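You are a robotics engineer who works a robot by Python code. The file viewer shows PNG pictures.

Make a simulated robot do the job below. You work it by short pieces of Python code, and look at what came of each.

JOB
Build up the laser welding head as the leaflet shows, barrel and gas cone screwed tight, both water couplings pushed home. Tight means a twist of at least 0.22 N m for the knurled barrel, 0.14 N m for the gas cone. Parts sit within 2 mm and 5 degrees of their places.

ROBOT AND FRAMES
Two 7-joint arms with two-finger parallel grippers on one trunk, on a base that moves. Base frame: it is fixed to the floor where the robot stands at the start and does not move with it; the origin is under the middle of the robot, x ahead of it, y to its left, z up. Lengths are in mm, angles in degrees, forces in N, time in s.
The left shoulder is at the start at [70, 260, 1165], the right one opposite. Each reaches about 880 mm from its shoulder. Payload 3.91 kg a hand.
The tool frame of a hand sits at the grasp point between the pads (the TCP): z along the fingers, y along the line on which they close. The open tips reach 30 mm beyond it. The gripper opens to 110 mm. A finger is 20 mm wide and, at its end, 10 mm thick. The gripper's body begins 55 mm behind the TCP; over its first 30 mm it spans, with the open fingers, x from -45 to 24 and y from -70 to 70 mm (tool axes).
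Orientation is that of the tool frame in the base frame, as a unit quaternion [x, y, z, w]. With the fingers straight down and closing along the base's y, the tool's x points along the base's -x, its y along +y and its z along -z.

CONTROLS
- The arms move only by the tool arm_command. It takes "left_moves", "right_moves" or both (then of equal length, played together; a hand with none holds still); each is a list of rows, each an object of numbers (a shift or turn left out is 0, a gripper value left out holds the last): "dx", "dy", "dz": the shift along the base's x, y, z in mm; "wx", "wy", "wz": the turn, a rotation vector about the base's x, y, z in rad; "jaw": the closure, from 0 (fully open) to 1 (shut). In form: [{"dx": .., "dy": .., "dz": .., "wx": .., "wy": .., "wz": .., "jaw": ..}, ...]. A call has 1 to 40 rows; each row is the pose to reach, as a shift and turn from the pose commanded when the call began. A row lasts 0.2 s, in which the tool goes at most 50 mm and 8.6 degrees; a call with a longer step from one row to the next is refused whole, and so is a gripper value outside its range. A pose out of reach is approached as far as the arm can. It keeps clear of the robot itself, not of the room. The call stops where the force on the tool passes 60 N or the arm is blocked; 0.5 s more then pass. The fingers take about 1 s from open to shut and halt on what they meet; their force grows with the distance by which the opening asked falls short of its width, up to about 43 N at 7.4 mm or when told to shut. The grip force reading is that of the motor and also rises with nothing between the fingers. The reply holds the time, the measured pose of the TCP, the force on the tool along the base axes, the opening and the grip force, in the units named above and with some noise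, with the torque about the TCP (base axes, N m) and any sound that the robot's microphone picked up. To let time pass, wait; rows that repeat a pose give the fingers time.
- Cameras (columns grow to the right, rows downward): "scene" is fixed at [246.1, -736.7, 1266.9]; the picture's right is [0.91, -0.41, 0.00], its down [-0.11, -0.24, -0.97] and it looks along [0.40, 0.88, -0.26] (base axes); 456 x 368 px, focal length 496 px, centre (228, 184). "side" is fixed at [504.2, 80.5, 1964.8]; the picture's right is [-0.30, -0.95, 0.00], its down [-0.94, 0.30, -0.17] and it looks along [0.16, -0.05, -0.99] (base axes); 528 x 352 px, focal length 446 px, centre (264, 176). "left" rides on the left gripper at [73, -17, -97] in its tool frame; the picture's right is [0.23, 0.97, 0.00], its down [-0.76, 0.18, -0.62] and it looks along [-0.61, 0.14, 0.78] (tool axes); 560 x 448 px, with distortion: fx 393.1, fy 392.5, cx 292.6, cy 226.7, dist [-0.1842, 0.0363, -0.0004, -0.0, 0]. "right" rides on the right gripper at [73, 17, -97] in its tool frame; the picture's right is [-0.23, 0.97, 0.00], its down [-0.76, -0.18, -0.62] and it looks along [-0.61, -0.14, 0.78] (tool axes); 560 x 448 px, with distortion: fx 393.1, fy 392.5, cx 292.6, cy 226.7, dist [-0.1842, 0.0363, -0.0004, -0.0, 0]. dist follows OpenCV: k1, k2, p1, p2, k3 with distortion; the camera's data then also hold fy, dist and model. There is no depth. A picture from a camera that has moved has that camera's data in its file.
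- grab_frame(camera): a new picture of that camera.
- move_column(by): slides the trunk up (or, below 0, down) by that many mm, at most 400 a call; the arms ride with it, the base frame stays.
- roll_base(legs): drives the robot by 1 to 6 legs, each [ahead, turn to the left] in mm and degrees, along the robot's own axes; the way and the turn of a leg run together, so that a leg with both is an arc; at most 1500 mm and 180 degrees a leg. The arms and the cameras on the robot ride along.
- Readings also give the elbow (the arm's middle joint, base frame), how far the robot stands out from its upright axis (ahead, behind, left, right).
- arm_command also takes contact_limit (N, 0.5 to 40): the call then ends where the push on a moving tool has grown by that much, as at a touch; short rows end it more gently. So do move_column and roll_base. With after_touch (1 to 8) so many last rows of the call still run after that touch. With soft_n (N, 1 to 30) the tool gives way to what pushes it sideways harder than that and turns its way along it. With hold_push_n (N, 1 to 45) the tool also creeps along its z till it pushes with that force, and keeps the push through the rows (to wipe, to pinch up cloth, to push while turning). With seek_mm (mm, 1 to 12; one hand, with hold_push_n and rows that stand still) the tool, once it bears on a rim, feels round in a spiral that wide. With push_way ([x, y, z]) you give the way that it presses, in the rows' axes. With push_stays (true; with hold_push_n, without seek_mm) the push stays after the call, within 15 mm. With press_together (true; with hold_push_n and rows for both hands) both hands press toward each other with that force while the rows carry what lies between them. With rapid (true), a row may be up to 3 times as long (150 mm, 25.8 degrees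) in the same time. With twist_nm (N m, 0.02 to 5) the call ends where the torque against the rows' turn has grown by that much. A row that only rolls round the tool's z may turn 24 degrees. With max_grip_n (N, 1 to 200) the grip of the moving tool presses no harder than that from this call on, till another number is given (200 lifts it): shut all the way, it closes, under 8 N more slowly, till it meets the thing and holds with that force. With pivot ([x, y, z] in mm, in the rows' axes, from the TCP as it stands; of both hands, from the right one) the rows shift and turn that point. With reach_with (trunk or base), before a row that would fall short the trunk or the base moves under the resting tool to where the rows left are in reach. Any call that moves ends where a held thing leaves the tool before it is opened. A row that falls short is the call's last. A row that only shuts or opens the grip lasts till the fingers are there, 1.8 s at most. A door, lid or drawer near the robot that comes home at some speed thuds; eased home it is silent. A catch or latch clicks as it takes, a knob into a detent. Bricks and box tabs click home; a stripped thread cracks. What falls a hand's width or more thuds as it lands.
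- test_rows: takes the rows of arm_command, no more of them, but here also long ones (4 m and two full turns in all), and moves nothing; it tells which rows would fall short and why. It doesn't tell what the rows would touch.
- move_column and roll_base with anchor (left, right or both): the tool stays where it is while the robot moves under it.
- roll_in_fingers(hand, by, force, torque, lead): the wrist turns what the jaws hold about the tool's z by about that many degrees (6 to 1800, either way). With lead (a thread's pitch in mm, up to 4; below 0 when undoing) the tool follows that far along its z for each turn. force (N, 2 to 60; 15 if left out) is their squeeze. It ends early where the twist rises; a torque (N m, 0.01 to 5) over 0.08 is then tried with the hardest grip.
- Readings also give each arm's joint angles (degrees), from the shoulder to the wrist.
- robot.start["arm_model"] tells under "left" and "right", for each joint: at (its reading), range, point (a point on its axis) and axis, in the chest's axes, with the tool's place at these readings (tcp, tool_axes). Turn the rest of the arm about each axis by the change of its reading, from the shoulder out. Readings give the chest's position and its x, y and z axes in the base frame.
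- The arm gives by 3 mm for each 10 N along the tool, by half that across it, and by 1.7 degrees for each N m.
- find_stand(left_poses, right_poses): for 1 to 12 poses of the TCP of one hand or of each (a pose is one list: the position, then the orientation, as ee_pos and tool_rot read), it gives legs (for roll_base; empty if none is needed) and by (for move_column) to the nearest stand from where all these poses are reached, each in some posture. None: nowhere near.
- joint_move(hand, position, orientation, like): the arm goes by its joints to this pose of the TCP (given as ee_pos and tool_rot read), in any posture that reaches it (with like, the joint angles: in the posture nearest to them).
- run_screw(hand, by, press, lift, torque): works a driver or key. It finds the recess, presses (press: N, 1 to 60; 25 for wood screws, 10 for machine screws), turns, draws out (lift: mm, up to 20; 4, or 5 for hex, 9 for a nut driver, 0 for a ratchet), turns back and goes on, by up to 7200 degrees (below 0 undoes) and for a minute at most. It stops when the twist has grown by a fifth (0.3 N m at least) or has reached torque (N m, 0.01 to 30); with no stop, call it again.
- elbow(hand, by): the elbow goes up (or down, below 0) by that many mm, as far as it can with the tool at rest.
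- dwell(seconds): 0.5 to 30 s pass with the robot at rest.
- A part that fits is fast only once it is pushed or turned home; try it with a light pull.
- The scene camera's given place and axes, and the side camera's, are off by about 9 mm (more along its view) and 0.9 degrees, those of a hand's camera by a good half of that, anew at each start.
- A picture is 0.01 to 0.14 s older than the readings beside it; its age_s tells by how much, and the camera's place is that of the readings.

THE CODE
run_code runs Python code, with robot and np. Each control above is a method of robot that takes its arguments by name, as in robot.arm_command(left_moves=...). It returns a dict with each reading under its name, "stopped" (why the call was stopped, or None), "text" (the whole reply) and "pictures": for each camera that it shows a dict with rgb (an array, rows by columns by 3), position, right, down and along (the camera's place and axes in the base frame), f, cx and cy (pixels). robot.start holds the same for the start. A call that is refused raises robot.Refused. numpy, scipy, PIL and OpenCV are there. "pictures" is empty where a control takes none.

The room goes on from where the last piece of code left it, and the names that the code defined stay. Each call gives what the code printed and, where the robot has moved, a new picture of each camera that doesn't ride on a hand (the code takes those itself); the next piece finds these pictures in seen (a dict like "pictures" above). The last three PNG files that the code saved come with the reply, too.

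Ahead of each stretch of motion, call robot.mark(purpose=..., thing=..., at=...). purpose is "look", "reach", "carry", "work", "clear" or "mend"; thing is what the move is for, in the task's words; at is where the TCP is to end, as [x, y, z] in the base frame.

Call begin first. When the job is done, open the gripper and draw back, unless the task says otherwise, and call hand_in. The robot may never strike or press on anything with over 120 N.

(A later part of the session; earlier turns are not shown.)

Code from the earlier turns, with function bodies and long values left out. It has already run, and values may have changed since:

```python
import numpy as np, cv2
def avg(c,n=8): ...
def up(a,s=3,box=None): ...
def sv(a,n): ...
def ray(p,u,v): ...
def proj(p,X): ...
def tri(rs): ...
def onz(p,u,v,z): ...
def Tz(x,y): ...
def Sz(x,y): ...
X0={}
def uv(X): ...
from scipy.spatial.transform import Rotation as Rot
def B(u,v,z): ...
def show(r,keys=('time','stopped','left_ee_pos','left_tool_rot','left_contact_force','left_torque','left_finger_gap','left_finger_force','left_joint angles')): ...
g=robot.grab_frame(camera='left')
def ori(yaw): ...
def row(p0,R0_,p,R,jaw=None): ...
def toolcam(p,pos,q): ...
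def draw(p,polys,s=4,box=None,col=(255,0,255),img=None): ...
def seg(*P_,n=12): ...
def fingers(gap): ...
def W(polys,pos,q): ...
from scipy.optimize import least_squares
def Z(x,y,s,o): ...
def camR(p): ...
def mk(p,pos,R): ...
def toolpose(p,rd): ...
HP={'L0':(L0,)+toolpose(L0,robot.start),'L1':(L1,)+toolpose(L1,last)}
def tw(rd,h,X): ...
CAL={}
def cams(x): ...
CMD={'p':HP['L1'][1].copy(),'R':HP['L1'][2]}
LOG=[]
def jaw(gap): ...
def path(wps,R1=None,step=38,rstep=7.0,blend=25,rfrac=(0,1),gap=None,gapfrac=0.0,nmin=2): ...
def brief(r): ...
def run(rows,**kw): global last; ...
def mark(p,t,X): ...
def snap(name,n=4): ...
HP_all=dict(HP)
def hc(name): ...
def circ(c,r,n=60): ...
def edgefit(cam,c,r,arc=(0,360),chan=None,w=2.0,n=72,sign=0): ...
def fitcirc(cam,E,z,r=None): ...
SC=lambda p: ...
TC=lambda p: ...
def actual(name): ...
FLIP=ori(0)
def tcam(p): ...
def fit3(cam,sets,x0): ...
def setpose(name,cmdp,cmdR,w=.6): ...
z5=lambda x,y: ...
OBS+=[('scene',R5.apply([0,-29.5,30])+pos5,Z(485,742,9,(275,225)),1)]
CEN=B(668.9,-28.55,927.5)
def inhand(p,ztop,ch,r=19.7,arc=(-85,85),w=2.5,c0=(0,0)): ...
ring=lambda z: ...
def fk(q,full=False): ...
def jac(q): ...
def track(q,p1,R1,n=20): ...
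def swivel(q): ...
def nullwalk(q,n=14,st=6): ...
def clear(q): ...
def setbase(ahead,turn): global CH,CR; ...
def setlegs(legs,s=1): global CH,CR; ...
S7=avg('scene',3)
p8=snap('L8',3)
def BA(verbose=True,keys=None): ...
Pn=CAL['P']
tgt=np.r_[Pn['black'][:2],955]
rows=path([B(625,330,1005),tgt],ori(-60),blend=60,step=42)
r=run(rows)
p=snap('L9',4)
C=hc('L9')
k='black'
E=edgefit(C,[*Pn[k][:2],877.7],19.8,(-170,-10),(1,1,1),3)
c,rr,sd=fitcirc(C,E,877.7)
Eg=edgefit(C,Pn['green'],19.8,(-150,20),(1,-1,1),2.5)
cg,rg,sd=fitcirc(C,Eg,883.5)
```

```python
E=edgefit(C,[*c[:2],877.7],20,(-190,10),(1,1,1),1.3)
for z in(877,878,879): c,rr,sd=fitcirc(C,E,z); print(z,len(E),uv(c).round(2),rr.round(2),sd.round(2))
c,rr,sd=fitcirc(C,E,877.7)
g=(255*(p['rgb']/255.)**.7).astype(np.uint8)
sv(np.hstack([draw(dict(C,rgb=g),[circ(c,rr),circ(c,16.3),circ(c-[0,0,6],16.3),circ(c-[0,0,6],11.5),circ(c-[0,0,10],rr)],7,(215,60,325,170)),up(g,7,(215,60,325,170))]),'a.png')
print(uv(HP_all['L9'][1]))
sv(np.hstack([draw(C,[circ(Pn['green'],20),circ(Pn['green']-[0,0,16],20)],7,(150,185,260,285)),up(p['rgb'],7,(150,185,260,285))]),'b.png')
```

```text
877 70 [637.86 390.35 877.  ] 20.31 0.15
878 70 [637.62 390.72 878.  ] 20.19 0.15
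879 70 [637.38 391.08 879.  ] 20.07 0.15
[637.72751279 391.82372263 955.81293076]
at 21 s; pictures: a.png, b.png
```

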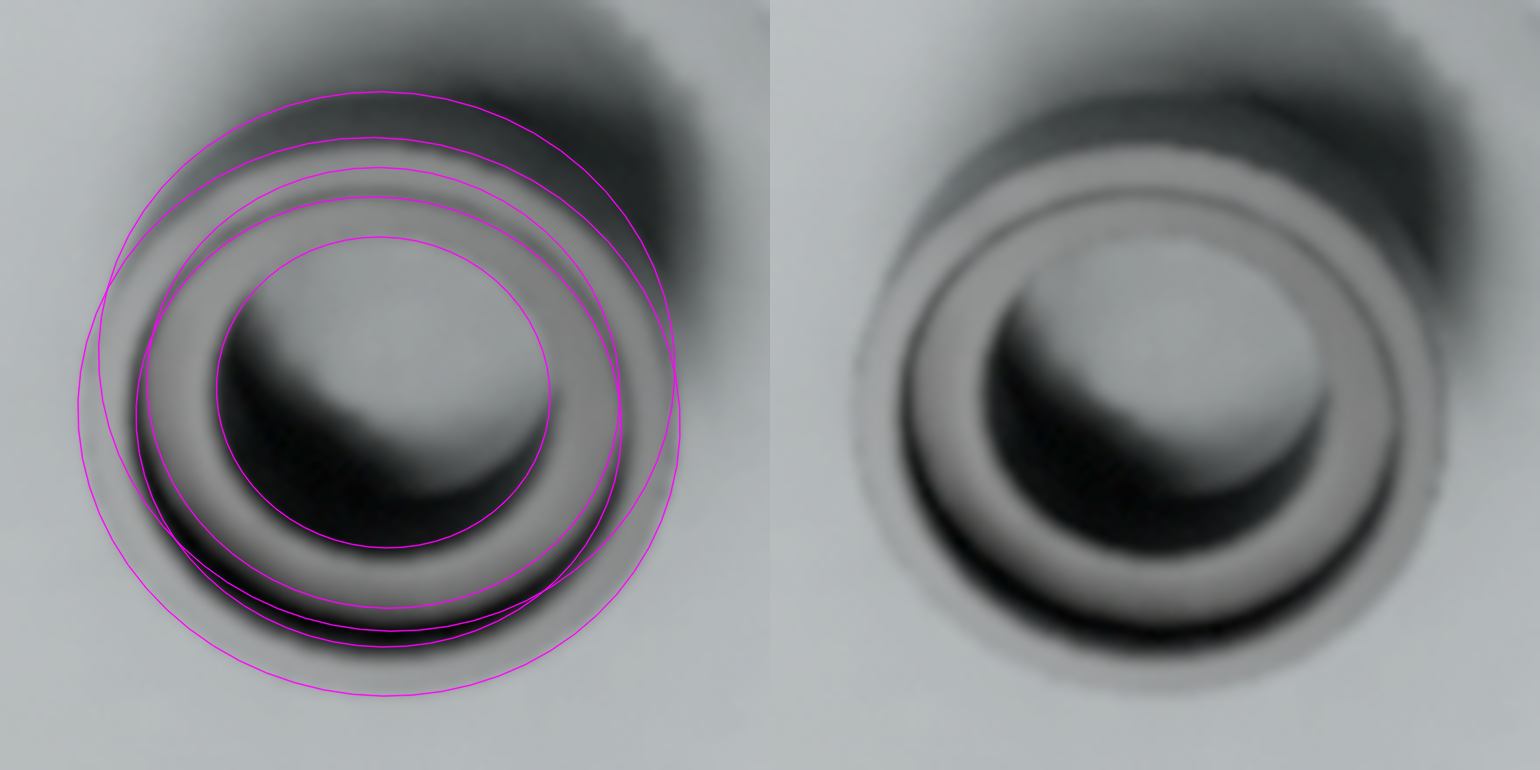

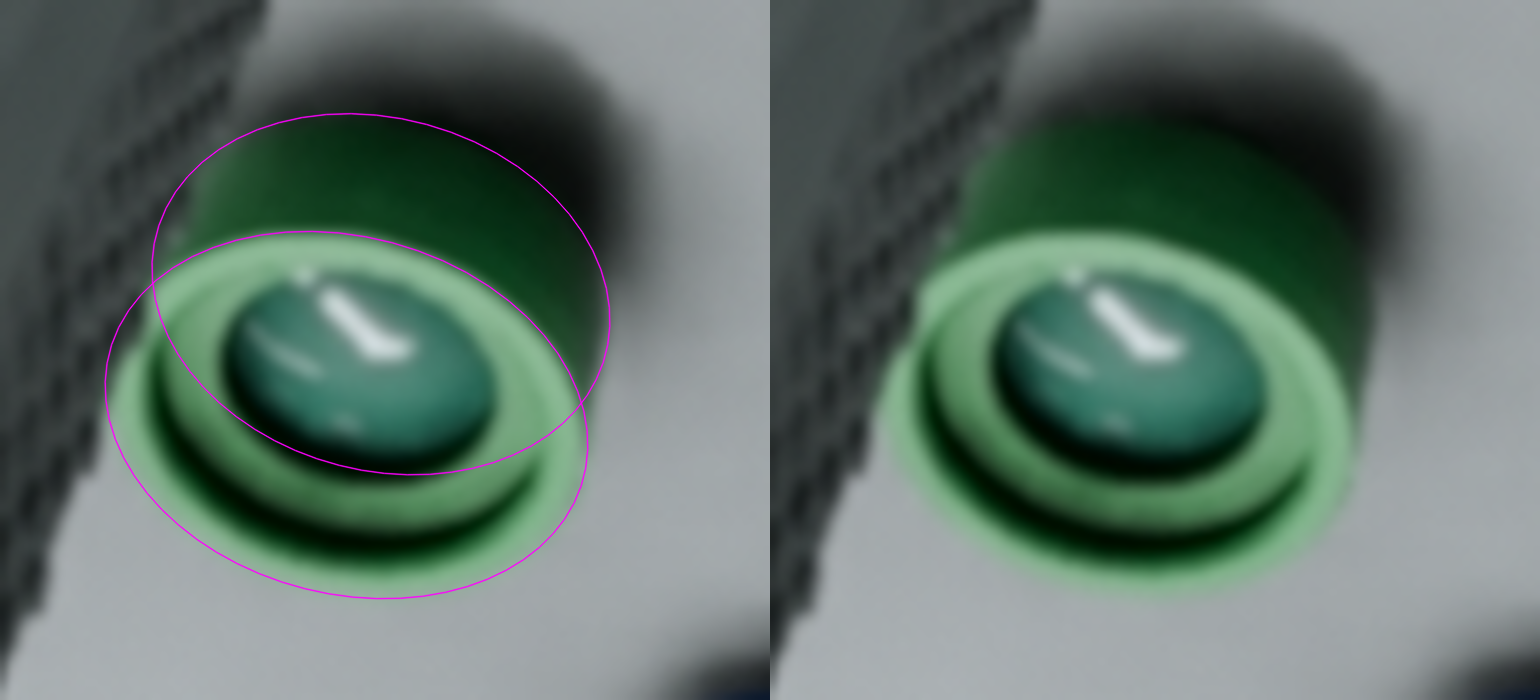

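```python
def grab(tgt,R=None,pre=46,force=20,step=30):
    rows=path([tgt],R,step=step); e=dict(rows[-1])
    rows+=[dict(e),dict(e,jaw=1.0)]
    return run(rows,max_grip_n=force)
r=grab(B(638.1,390.9,899.3),ori(-60))
p=snap('L10',3)
sv(up(p['rgb'],4,(130,70,430,330)),'a.png')
```

```text
t 23.6 stop None uvz [637.  389.8 901. ] cmd [638.1 390.9 899.3] rpy [  0.3  -0.1 -60.1] F(uvz) [-0.7 -1.4  0.1] T [-0.02, 0.03, -0.02] gap 39.0 21.4 J [98.6, 55.5, -124.4, 90.3, -62.6, 4.5, 72.9]
   >> left joints allow a turn about the tool's z of: [250.0, -100.0]
L10 pose [636.9 389.9 900.7] cam-derived [636.8 389.9 900.4]
at 24 s; pictures: scene, side, a.png
```

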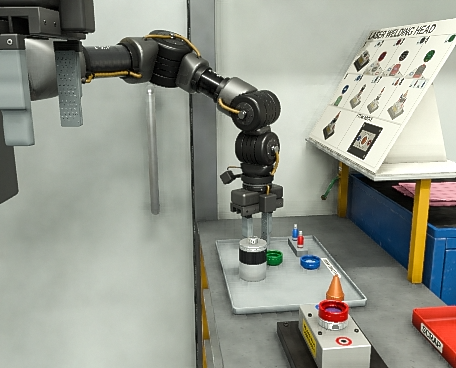

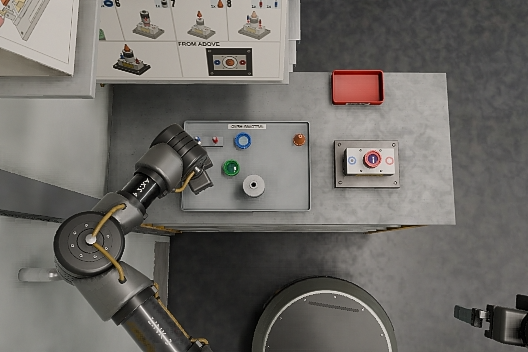

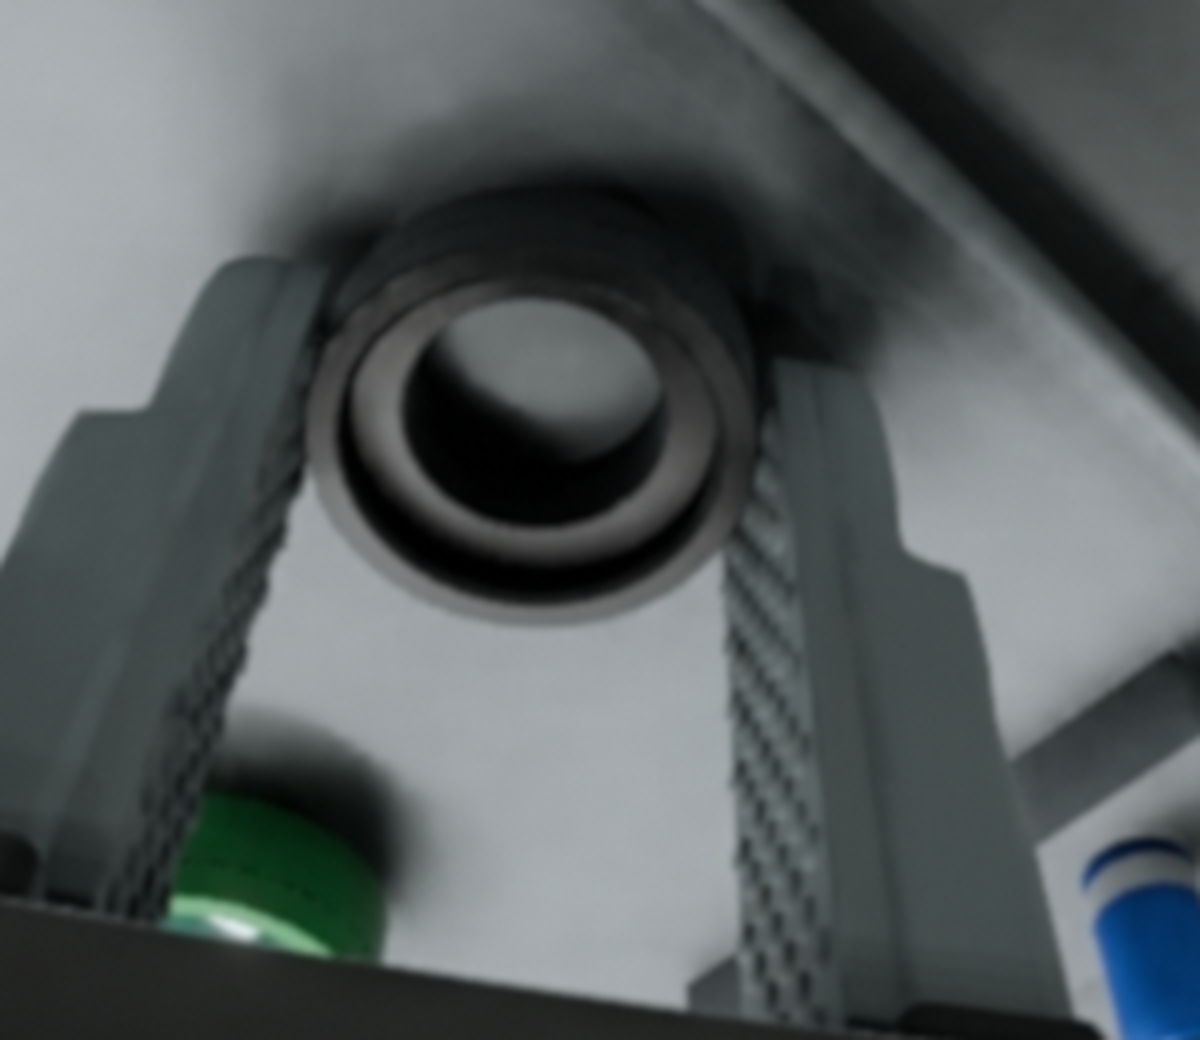

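```python
print(uv(np.array(r['left_elbow'])))
mark('carry','black spacer ring',B(669,-28.4,975))
r=run(path([B(638.1,390.9,990),B(669.2,-28.2,1020),B(669.2,-28.2,996)],ori(-30),blend=45,step=44,rfrac=(.1,.85)))
p=snap('L11',4); S11=avg('scene',4)
def blob(p,q,rad,dark=True,chan=None):
    "subpixel centre of a dark spot near pixel q"
    im=p['rgb'].astype(float).mean(2); q=np.array(q,float)
    for it in range(6):
        yy,xx=np.mgrid[0:im.shape[0],0:im.shape[1]]; d=np.hypot(xx-q[0],yy-q[1]); m=d<=rad
        bg=np.median(im[(d>rad*.8)&m]); w=np.clip(bg-im-0.25*(bg-im[m].min()),0,None)*m
        q=np.array([(w*xx).sum(),(w*yy).sum()])/w.sum()
    return q
def feats(name,z=None):
    C=hc(name); out={}
    for it in range(2):
        c=Pn['blueport'] if it==0 else c
        E=edgefit(C,c,10.15,(0,360),(1,0,-1),3 if it==0 else 1.2); c,rr,sd=fitcirc(C,E,Pn['blueport'][2])
    out['blueport']=proj(C,c)[0]; print('port',uv(c-Pn['blueport']).round(2),round(rr,2),round(sd,2))
    return out,c-Pn['blueport']
setpose('L11',LOG[-1][0],LOG[-1][1],.5)
f,dl=feats('L11')
sv(draw(hc('L11'),[circ(Pn['blueport'],10.15),circ(Pn['redport'],10.15),circ(Pn['sA'],2.7),circ(Pn['sB'],2.7),circ(CEN+[0,0,14],19.8)],4,(130,30,430,290)),'a.png')
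sv(up(S11['rgb'],12,(300,255,370,345)),'b.png')
for z in(-21,-22,-23): inhand(p,z,(1,1,1),arc=(-60,60),w=1.5)
```

```text
[ 455.36946156  497.02666274 1269.8       ]
t 27.2 stop None uvz [668.3 -28.1 995.7] cmd [669.2 -28.2 996. ] rpy [  0.2   0.  -30.2] F(uvz) [ 0.3 -0.  -0.8] T [0.04, -0.02, -0.02] gap 39.0 21.0 J [102.3, 2.2, -114.8, 71.1, -71.0, 19.4, 137.6]
   >> left joints allow a turn about the tool's z of: [330.0, -40.0]
L11 pose [667.9 -27.9 996.6] cam-derived [667.4 -27.8 997.4]
port [ 1.15 -1.82  0.  ] 10.16 0.04
in hand (fwd,left): [ -1.26  -0.39 -21.  ] r 19.95 0.05 | fixed r: [ -0.98  -0.38 -21.  ] 0.07
in hand (fwd,left): [ -0.61  -0.35 -22.  ] r 20.1 0.05 | fixed r: [ -0.15  -0.33 -22.  ] 0.09
in hand (fwd,left): [  0.21  -0.26 -23.  ] r 20.1 0.03 | fixed r: [  0.66  -0.23 -23.  ] 0.07
at 27 s; pictures: scene, side, a.png, b.png
```

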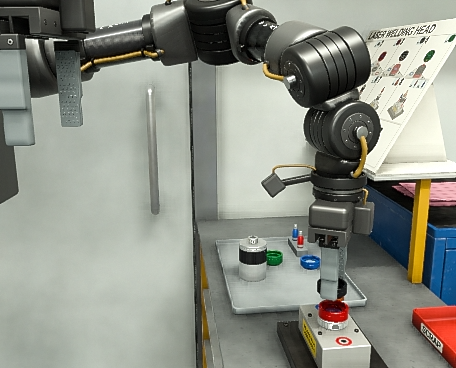

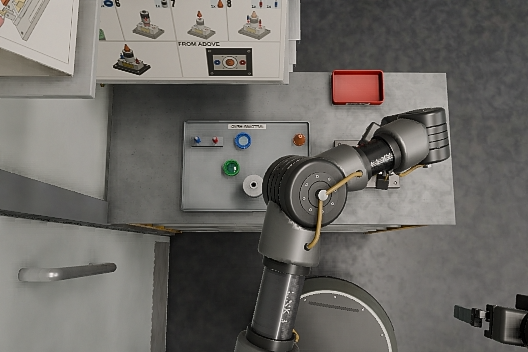

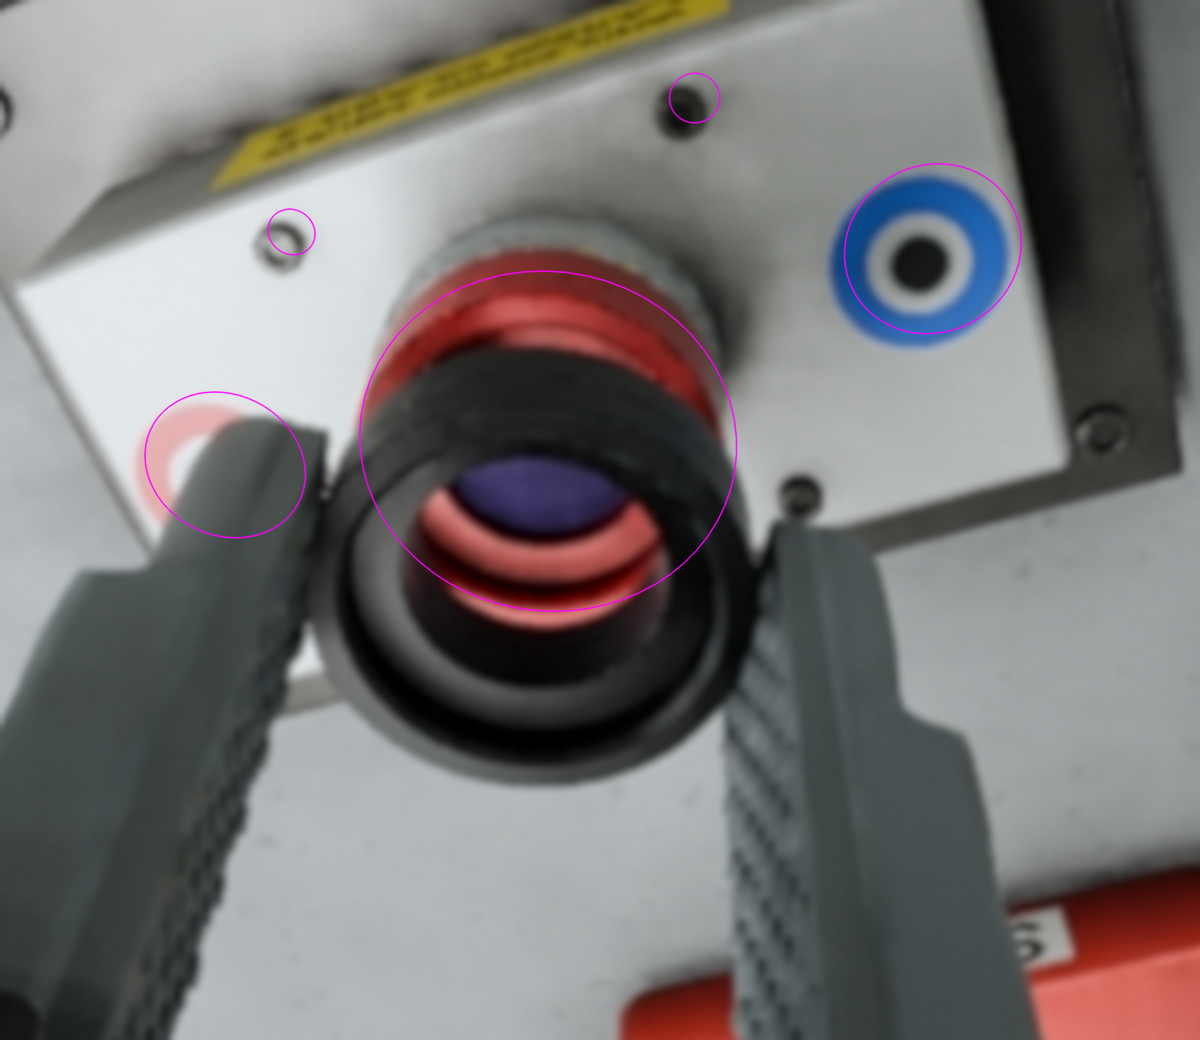

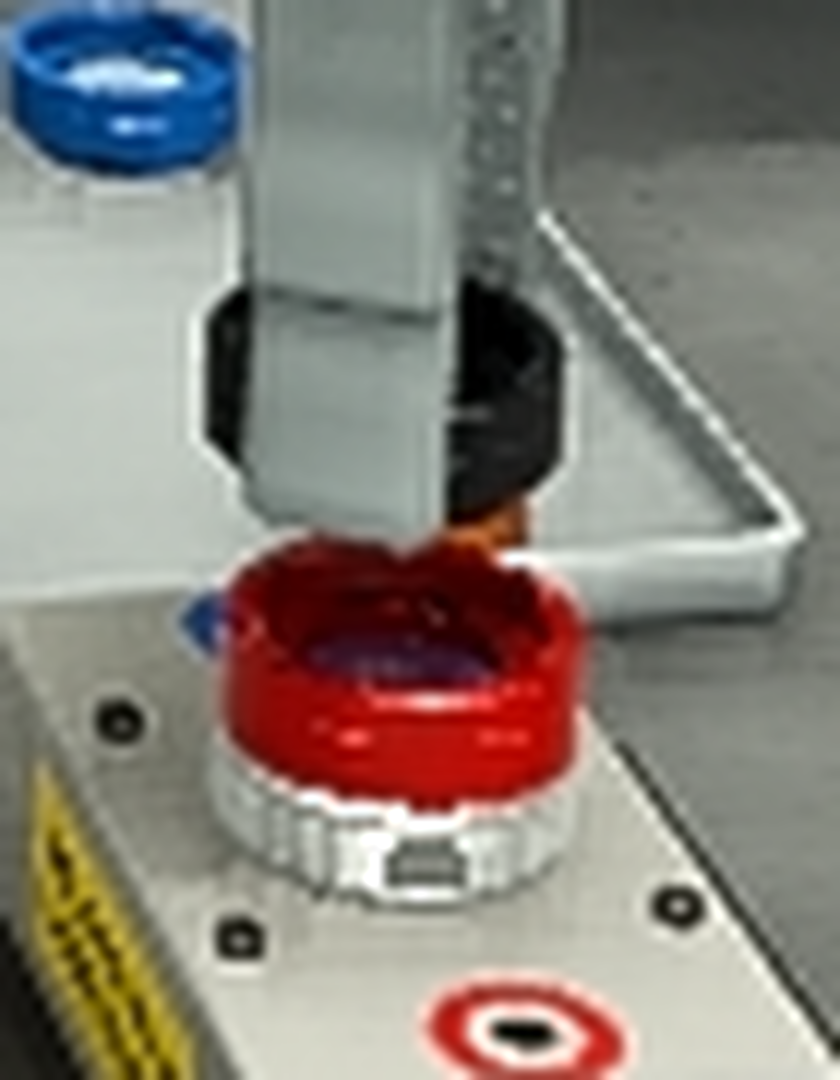

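```python
def locate(name,obs,sp=1.2,sr=.1):
    p,pos,R=HP_all[name]; t=CAL['C']['tool']; Pn=CAL['P']
    def cam(x):
        R2=Rot.from_rotvec(np.radians(x[3:]))*R; return mk(p,pos+x[:3]+R2.apply(t['position']),R2*camR(t))
    X=np.array([Pn[k] for k,_,_ in obs]); Q=np.array([q for _,q,_ in obs]); S=np.array([s for _,_,s in obs])[:,None]
    s=least_squares(lambda x:np.r_[((proj(cam(x),X)-Q)/S).ravel(),x[:3]/sp,x[3:]/sr],np.zeros(6),loss='soft_l1',f_scale=2)
    CAL['C'][name]=cam(s.x); a,Ra=actual(name)
    print(name,'located',uv(a).round(2),'rot',s.x[3:].round(2),'res',((proj(cam(s.x),X)-Q)).round(1).tolist()); return a,Ra
zz=lambda x,y:Z(x,y,4,(130,30))
ob=[('blueport',f['blueport'],.2),('sA',zz(682,112),.4),('sB',zz(280,245),.4),('sD',zz(800,496),.5),('ps2',zz(1102,433),.7),('bc4',zz(1068,466),1),('bodycorner',zz(14,288),1)]
a,Ra=locate('L11',ob)
for n,arc in(('L7',(-130,70)),('L8',(-110,60))):
    C=hc(n); E=edgefit(C,CEN+[0,0,14],19.9,arc,(-1,1,0),2.5)
    for z in(941,942,943): c,rr,sd=fitcirc(C,E,z); print(n,z,uv(c).round(2),rr.round(2),sd.round(2))
CEN=(Pn['blueport']+Pn['redport'])/2; CEN[2]=927.3; print(uv(CEN))
C=hc('L11')
ring=lambda x,y,z: a+(Ra*FLIP.inv()).apply(B(x,y,z))
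sv(draw(C,[circ(CEN+[0,0,14],20),circ(CEN+[0,0,14],17),circ(CEN,20),circ(ring(-.5,-.3,-22),20),circ(ring(-.5,-.3,-34),20)],7,(190,70,350,245)),'a.png')
sv(np.hstack([draw(SC(S11),[circ(CEN+[0,0,14],20),circ(CEN,20),circ(ring(-.5,-.3,-22),20),circ(ring(-.5,-.3,-34),20)],14,(310,270,360,340)),up(S11['rgb'],14,(310,270,360,340))]),'b.png')
```

```text
L11 located [667.53 -26.29 995.98] rot [ 0.02 -0.    0.02] res [[0.1, -0.1], [-0.2, 0.0], [-0.0, 0.1], [-0.1, 0.9], [-0.1, -0.2], [-0.1, -0.7], [1.2, -1.1]]
L7 941 [670.05 -28.77 941.  ] 19.91 0.13
L7 942 [669.73 -28.6  942.  ] 19.81 0.13
L7 943 [669.4  -28.44 943.  ] 19.71 0.13
L8 941 [670.33 -28.66 941.  ] 19.85 0.08
L8 942 [669.57 -28.43 942.  ] 19.75 0.08
L8 943 [668.81 -28.21 943.  ] 19.65 0.08
[669.11333484 -28.27123596 927.3       ]
at 27 s; pictures: a.png, b.png
```

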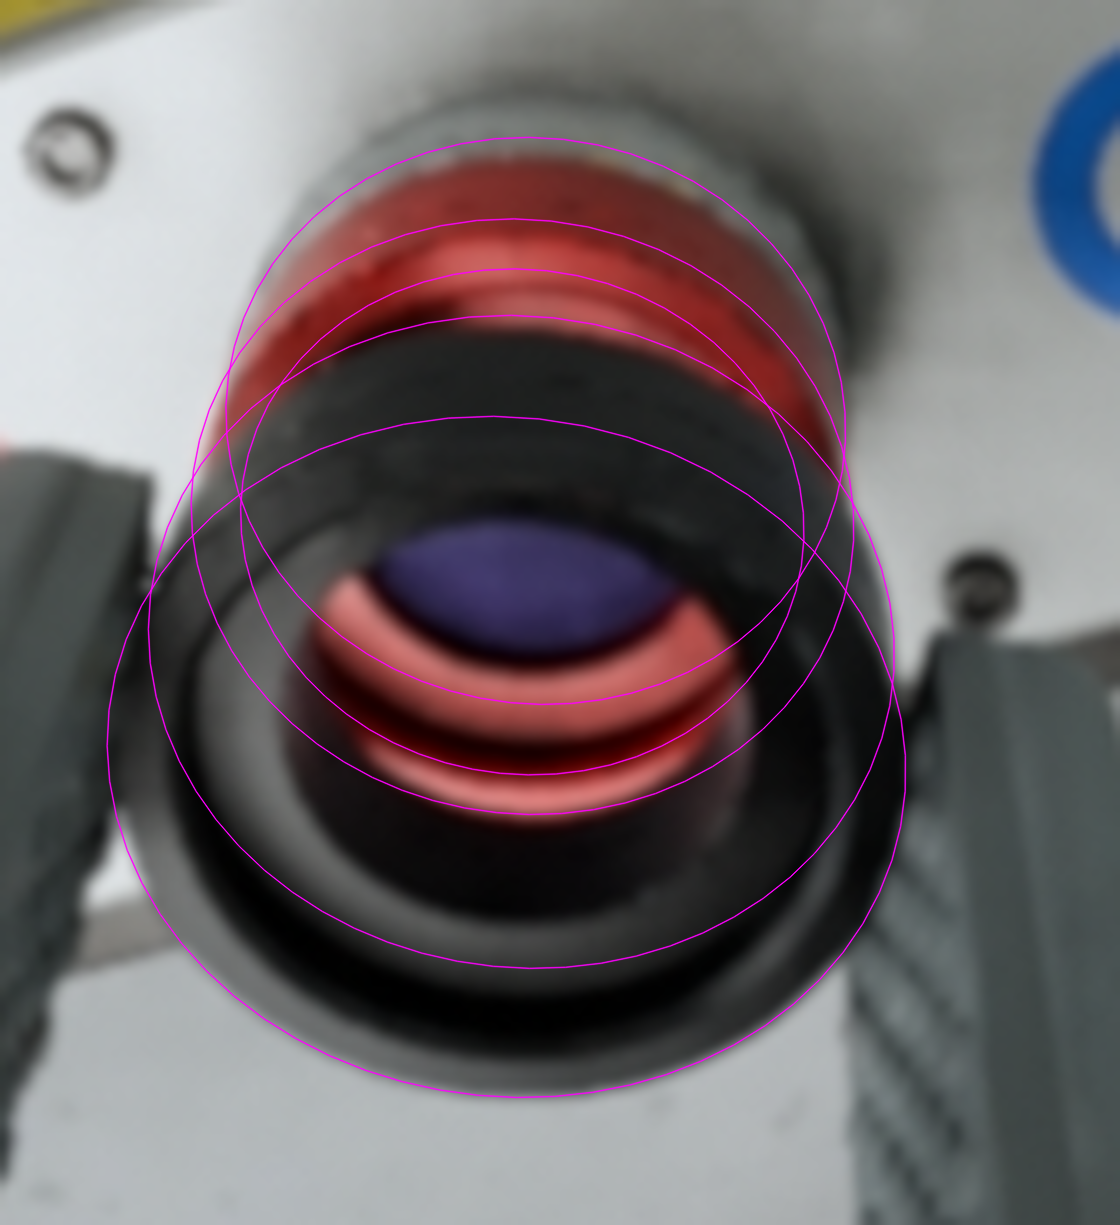

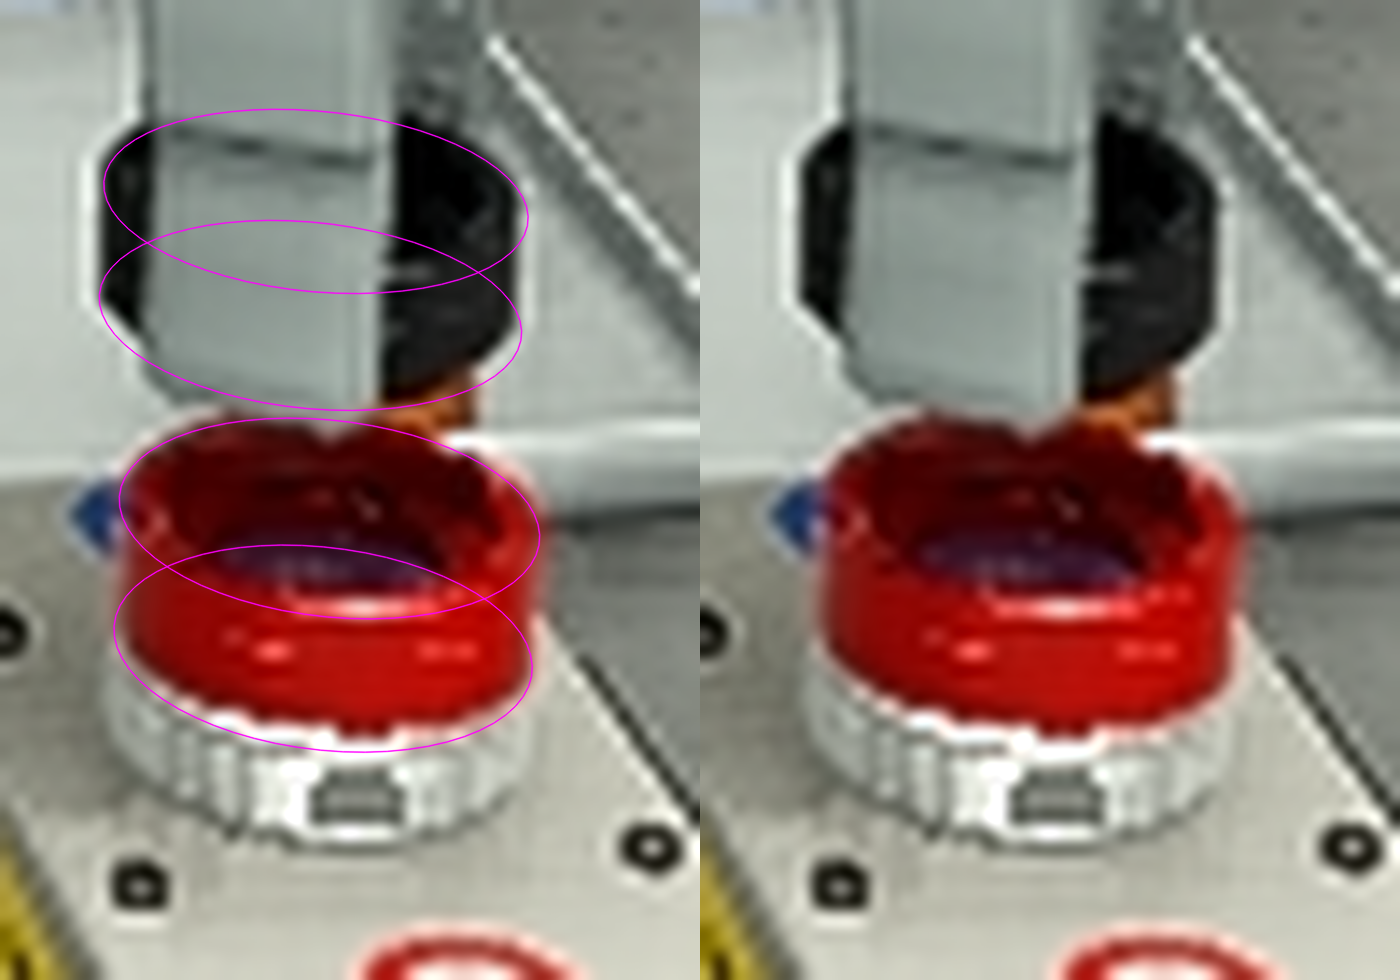

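```python
def lower(a,du,dv,zs,limit=4,**kw):
    "from located pose a: shift sideways in the first row(s), then down; keeps the command chain tied to the located pose"
    d=B(du,dv,0); CMD['p']=a.copy(); Rk=CMD['R']
    rows=[dict(dx=d[0],dy=d[1],dz=float(z)) for z in zs]
    r=run(rows,contact_limit=limit,**kw)
    if r['stopped']:
        CMD['p']=np.r_[(a+d)[:2],r['left_ee_pos'][2]]; CMD['R']=Rk; LOG[-1]=(CMD['p'].copy(),Rk,r)
    return r
r=lower(a,2.6,-2.1,(-5,-10,-13,-15,-17,-19,-21,-22.5,-24,-25.5))
p=snap('L12',3); S12=avg('scene',4)
sv(up(p['rgb'],4,(130,30,430,290)),'a.png'); sv(up(S12['rgb'],12,(300,255,370,345)),'b.png')
```

```text
t 29.9 stop stopped in row 10 (left hand): the force on the tool changed by as much as was asked; the commanded pose now lies on the row's line, as far along as the tool got uvz [669.8 -31.1 975. ] cmd [669.8 -31.1 975. ] rpy [  0.2   0.1 -30.2] F(uvz) [ 0.5  0.8 -0.2] T [-0.02, -0.03, 0.0] gap 39.0 20.3 J [100.4, 1.1, -116.8, 69.1, -68.7, 19.0, 137.3]
   >> left joints allow a turn about the tool's z of: [330.0, -40.0]
   >> stopped in row 10 (left hand): the force on the tool changed by as much as was asked; the commanded pose now lies on the row's line, as far along as the tool got
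L12 pose [670.6 -30.5 975.6] cam-derived [671.4 -29.9 976.2]
at 30 s; pictures: scene, side, a.png, b.png
```

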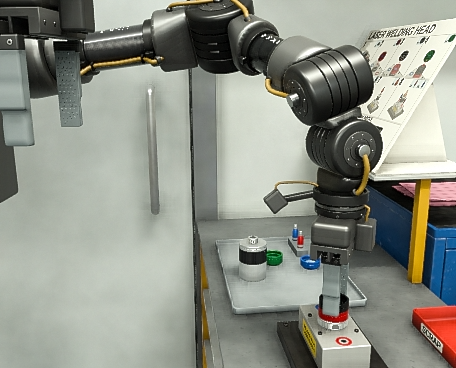

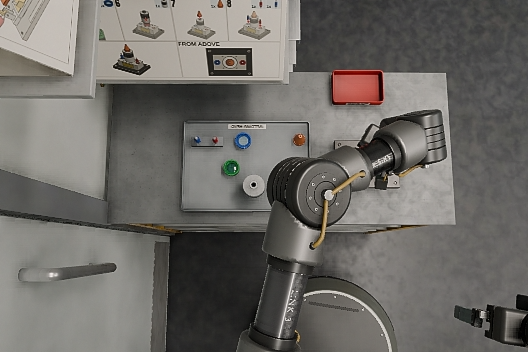

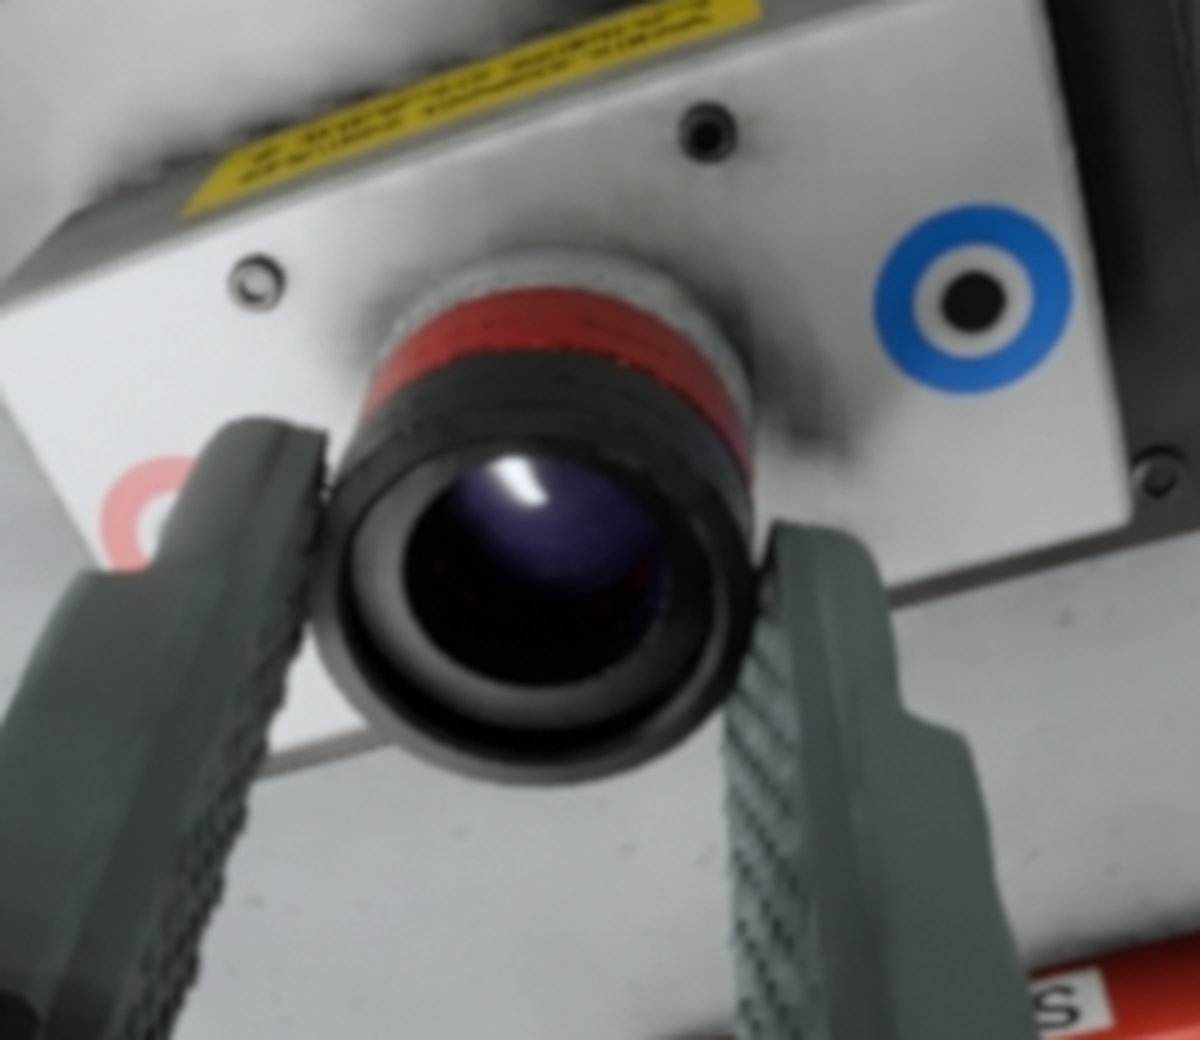

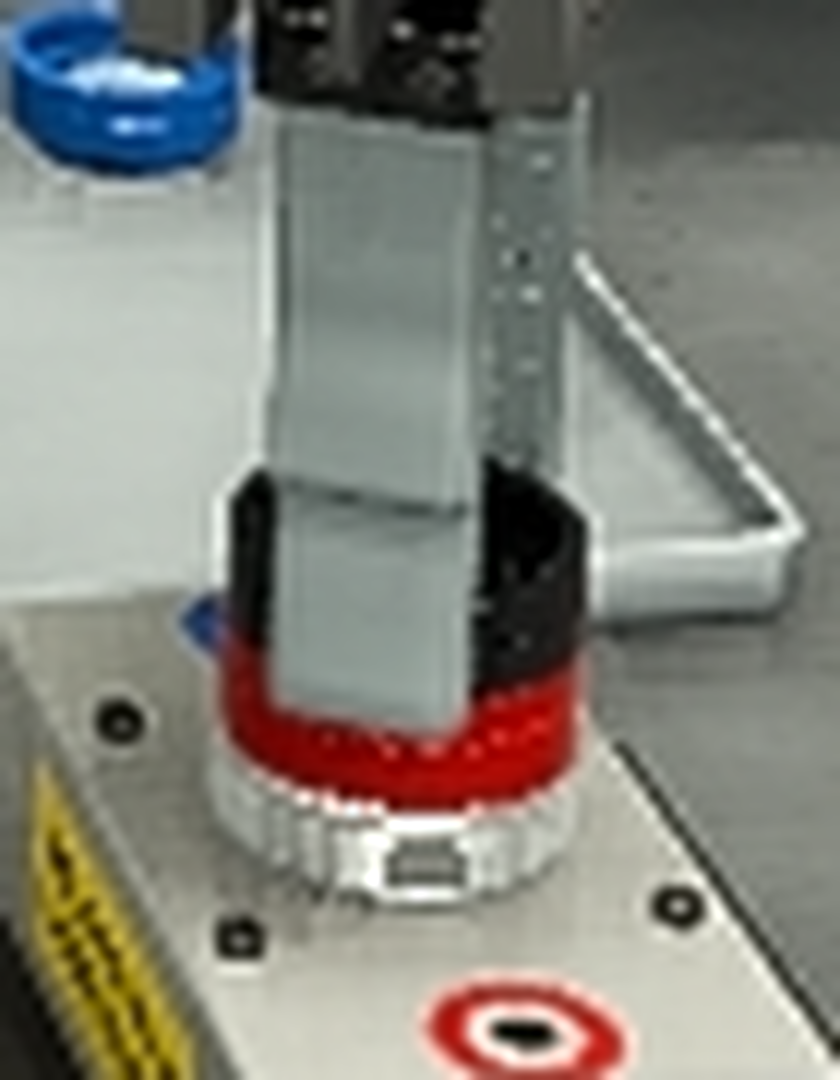

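```python
setpose('L12',LOG[-1][0],LOG[-1][1],.5); f,dl=feats('L12')
a,Ra=locate('L12',[('blueport',f['blueport'],.2),('sA',zz(708,132),.4),('sB',zz(257,283),.4),('ps2',zz(1160,474),.7),('bc4',zz(1133,522),1)])
assert a[2]<976.5
CMD['p']=a.copy()
def release(gap=52): return [dict(jaw=jaw(gap))]
mark('clear','black spacer ring',a+[0,0,35])
r=run(release())
mark('reach','green lens ring',np.r_[Pn['green'][:2],900])
r=run(path([a+[0,0,45],B(660,270,1000),np.r_[Pn['green'][:2],955]],ori(-30),blend=40,step=44))
p=snap('L13',4); S13=avg('scene',3)
setpose('L13',LOG[-1][0],LOG[-1][1],.5); C=hc('L13')
E=edgefit(C,Pn['green'],19.9,(-125,65),(1,-1,1),3)
for z in(882.5,883.5,884.5): c,rr,sd=fitcirc(C,E,z); print(z,uv(c).round(2),rr.round(2),sd.round(2))
print(uv(HP_all['L13'][1]))
sv(draw(C,[circ(Pn['green'],20),circ(Pn['blue'],20),[Pn['cblue']],[Pn['ccred']]],2),'a.png'); sv(up(S13['rgb'],12,(300,255,370,345)),'b.png')
```

```text
port [0.25 0.03 0.  ] 10.17 0.03
L12 located [670.1  -29.49 975.13] rot [-0.01 -0.   -0.07] res [[0.1, 0.0], [-0.1, 0.1], [-0.1, -0.3], [-0.7, 0.5], [-0.5, -0.6]]
t 30.4 stop None uvz [670.  -31.1 974.8] cmd [670.1 -29.5 975.1] rpy [  0.2   0.1 -30.2] F(uvz) [ 0.2 -0.4  0.3] T [0.03, -0.01, -0.01] gap 52.0 0.1 J [100.4, 1.1, -116.8, 69.1, -68.7, 18.9, 137.3]
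   >> left joints allow a turn about the tool's z of: [330.0, -40.0]
t 33.4 stop None uvz [655.  307.4 955.9] cmd [655.6 308.2 955. ] rpy [  0.1  -0.2 -29.8] F(uvz) [-0.6  0.3 -0.6] T [0.01, 0.0, -0.02] gap 52.0 0.0 J [104.6, 45.9, -124.4, 93.6, -65.7, 8.5, 115.1]
   >> left joints allow a turn about the tool's z of: [290.0, -60.0]
L13 pose [655.7 307.5 955.7] cam-derived [656.3 307.5 955.6]
882.5 [658.24 309.78 882.5 ] 17.18 0.54
883.5 [657.82 309.96 883.5 ] 17.08 0.53
884.5 [657.4  310.15 884.5 ] 16.98 0.53
[655.62956768 307.82518806 955.36554241]
at 33 s; pictures: scene, side, a.png, b.png
```

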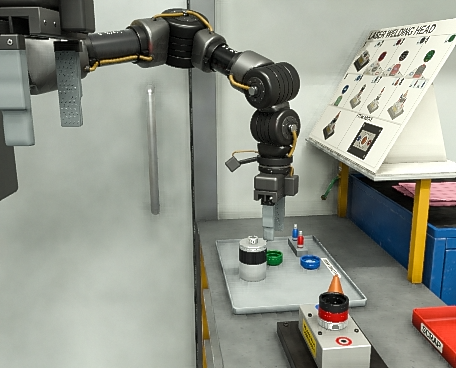

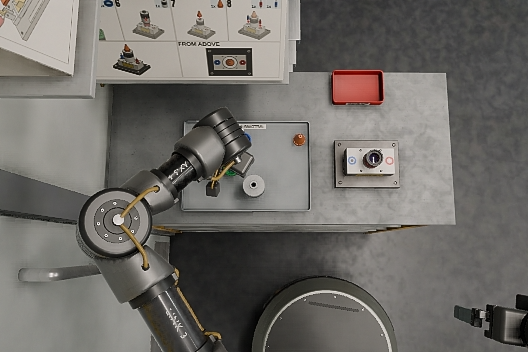

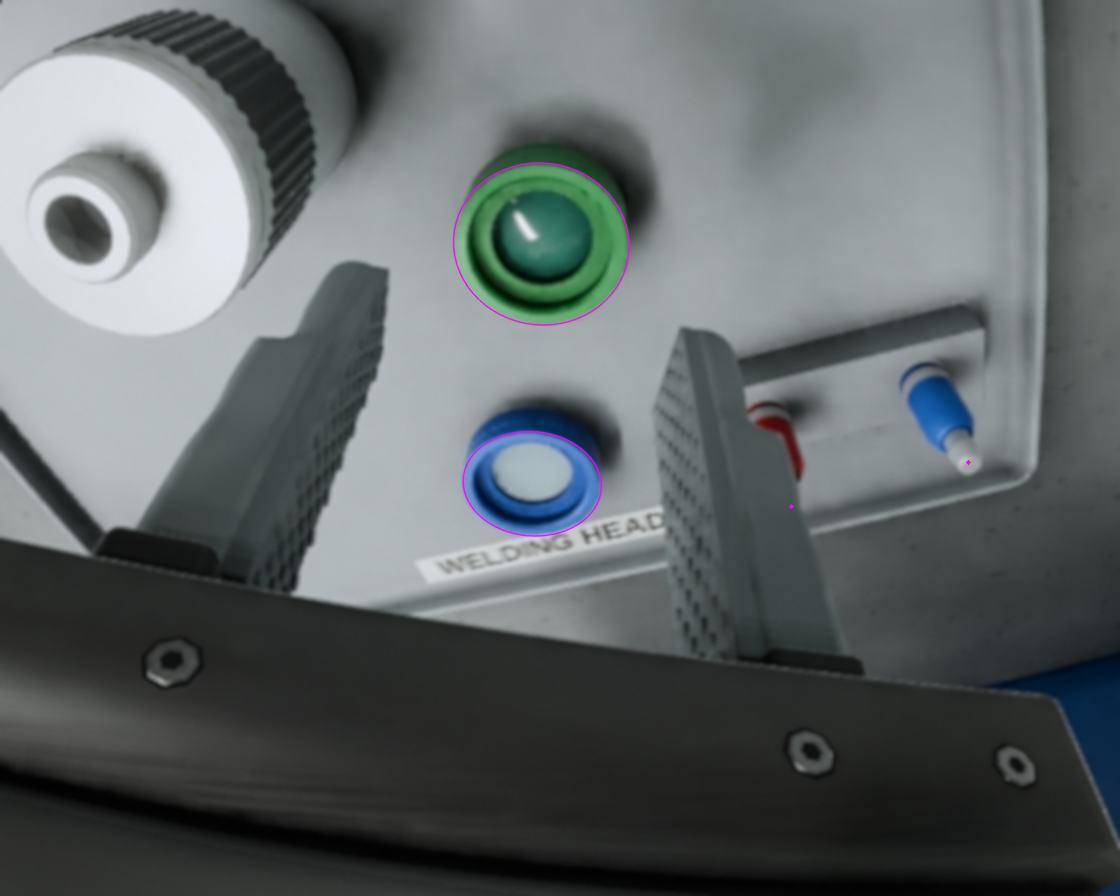

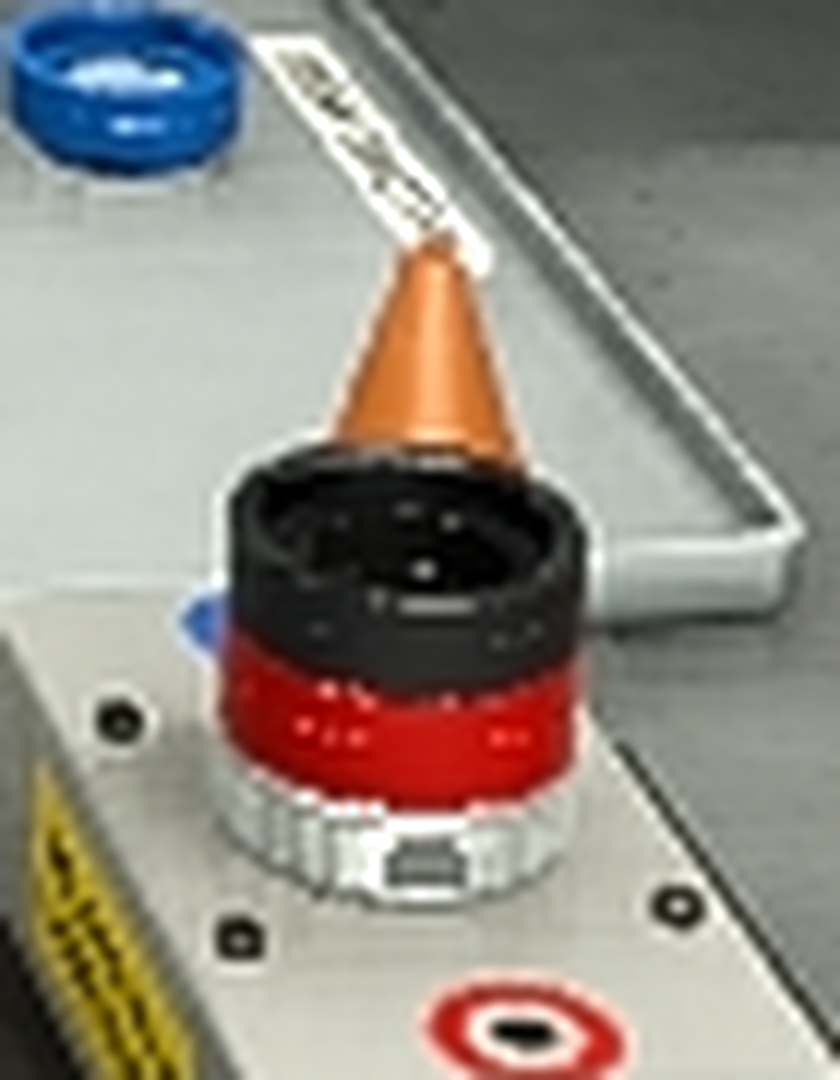

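```python
E=edgefit(C,Pn['green'],19.9,(-125,65),(1,-1,1),1.3)
for z in(882.5,883.5,884.5): c,rr,sd=fitcirc(C,E,z); print(z,uv(c).round(2),rr.round(2),sd.round(2))
c,rr,sd=fitcirc(C,E,883.5)
dlt=c-HP_all['L13'][1]; print(uv(dlt)); assert np.linalg.norm(dlt[:2])<2 and abs(rr-19.9)<.5
r=grab(np.r_[CMD['p'][:2]+dlt[:2],900.0],ori(-30))
p=snap('L14',2)
assert 38<r['left_finger_gap']<40.5
inhand(p,-17,(1,-1,1),r=19.8,arc=(-60,60),w=1.5)
sv(up(p['rgb'],4,(130,70,430,330)),'c.png')
mark('carry','green lens ring',B(669.3,-28.4,985))
r=run(path([np.r_[CMD['p'][:2],995],B(670.3,-28.8,1030),B(670.3,-28.8,1006)],ori(-30),blend=45,step=44))
p=snap('L15',4); S15=avg('scene',4)
setpose('L15',LOG[-1][0],LOG[-1][1],.5); f,dl=feats('L15')
sv(draw(hc('L15'),[circ(Pn['blueport'],10.15),circ(Pn['sA'],2.7),circ(Pn['sB'],2.7)],4,(130,30,430,290)),'a.png')
sv(up(S15['rgb'],12,(300,255,370,345)),'b.png')
for z in(-16,-17,-18): inhand(p,z,(1,-1,1),r=19.8,arc=(-60,60),w=1.5)
```

```text
882.5 [655.65 308.1  882.5 ] 20.1 0.06
883.5 [655.25 308.29 883.5 ] 19.98 0.06
884.5 [654.85 308.49 884.5 ] 19.86 0.06
[ -0.38093127   0.46961515 -71.86554241]
t 35.2 stop None uvz [655.6 308.5 899.2] cmd [655.2 308.6 900. ] rpy [  0.2   0.1 -29.8] F(uvz) [-1.1  0.5  1.3] T [0.01, 0.04, 0.03] gap 38.8 16.4 J [97.3, 44.9, -124.3, 89.8, -61.0, 5.1, 113.4]
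   >> left joints allow a turn about the tool's z of: [290.0, -60.0]
L14 pose [655.8 308.2 900. ] cam-derived [656.  307.9 900.9]
in hand (fwd,left): [  0.12  -0.25 -17.  ] r 19.67 0.04 | fixed r: [ -0.04  -0.25 -17.  ] 0.05
t 38.3 stop None uvz [ 671.5  -29.2 1005.3] cmd [ 670.3  -28.8 1006. ] rpy [  0.1   0.1 -29.8] F(uvz) [-1.6  0.7  0. ] T [0.0, 0.03, 0.0] gap 39.0 21.0 J [103.0, 1.7, -114.6, 69.8, -71.7, 20.3, 137.1]
   >> left joints allow a turn about the tool's z of: [330.0, -40.0]
L15 pose [ 671.6  -29.3 1005.4] cam-derived [ 671.8  -29.4 1005.5]
port [ 0.95 -0.43  0.  ] 10.2 0.04
in hand (fwd,left): [ -0.51  -0.35 -16.  ] r 19.48 0.06 | fixed r: [ -0.88  -0.35 -16.  ] 0.08
in hand (fwd,left): [  0.13  -0.31 -17.  ] r 19.68 0.06 | fixed r: [-1.0e-02 -3.1e-01 -1.7e+01] 0.06
in hand (fwd,left): [  0.81  -0.31 -18.  ] r 19.87 0.03 | fixed r: [  0.9   -0.32 -18.  ] 0.04
at 38 s; pictures: scene, side, c.png, a.png, b.png
```

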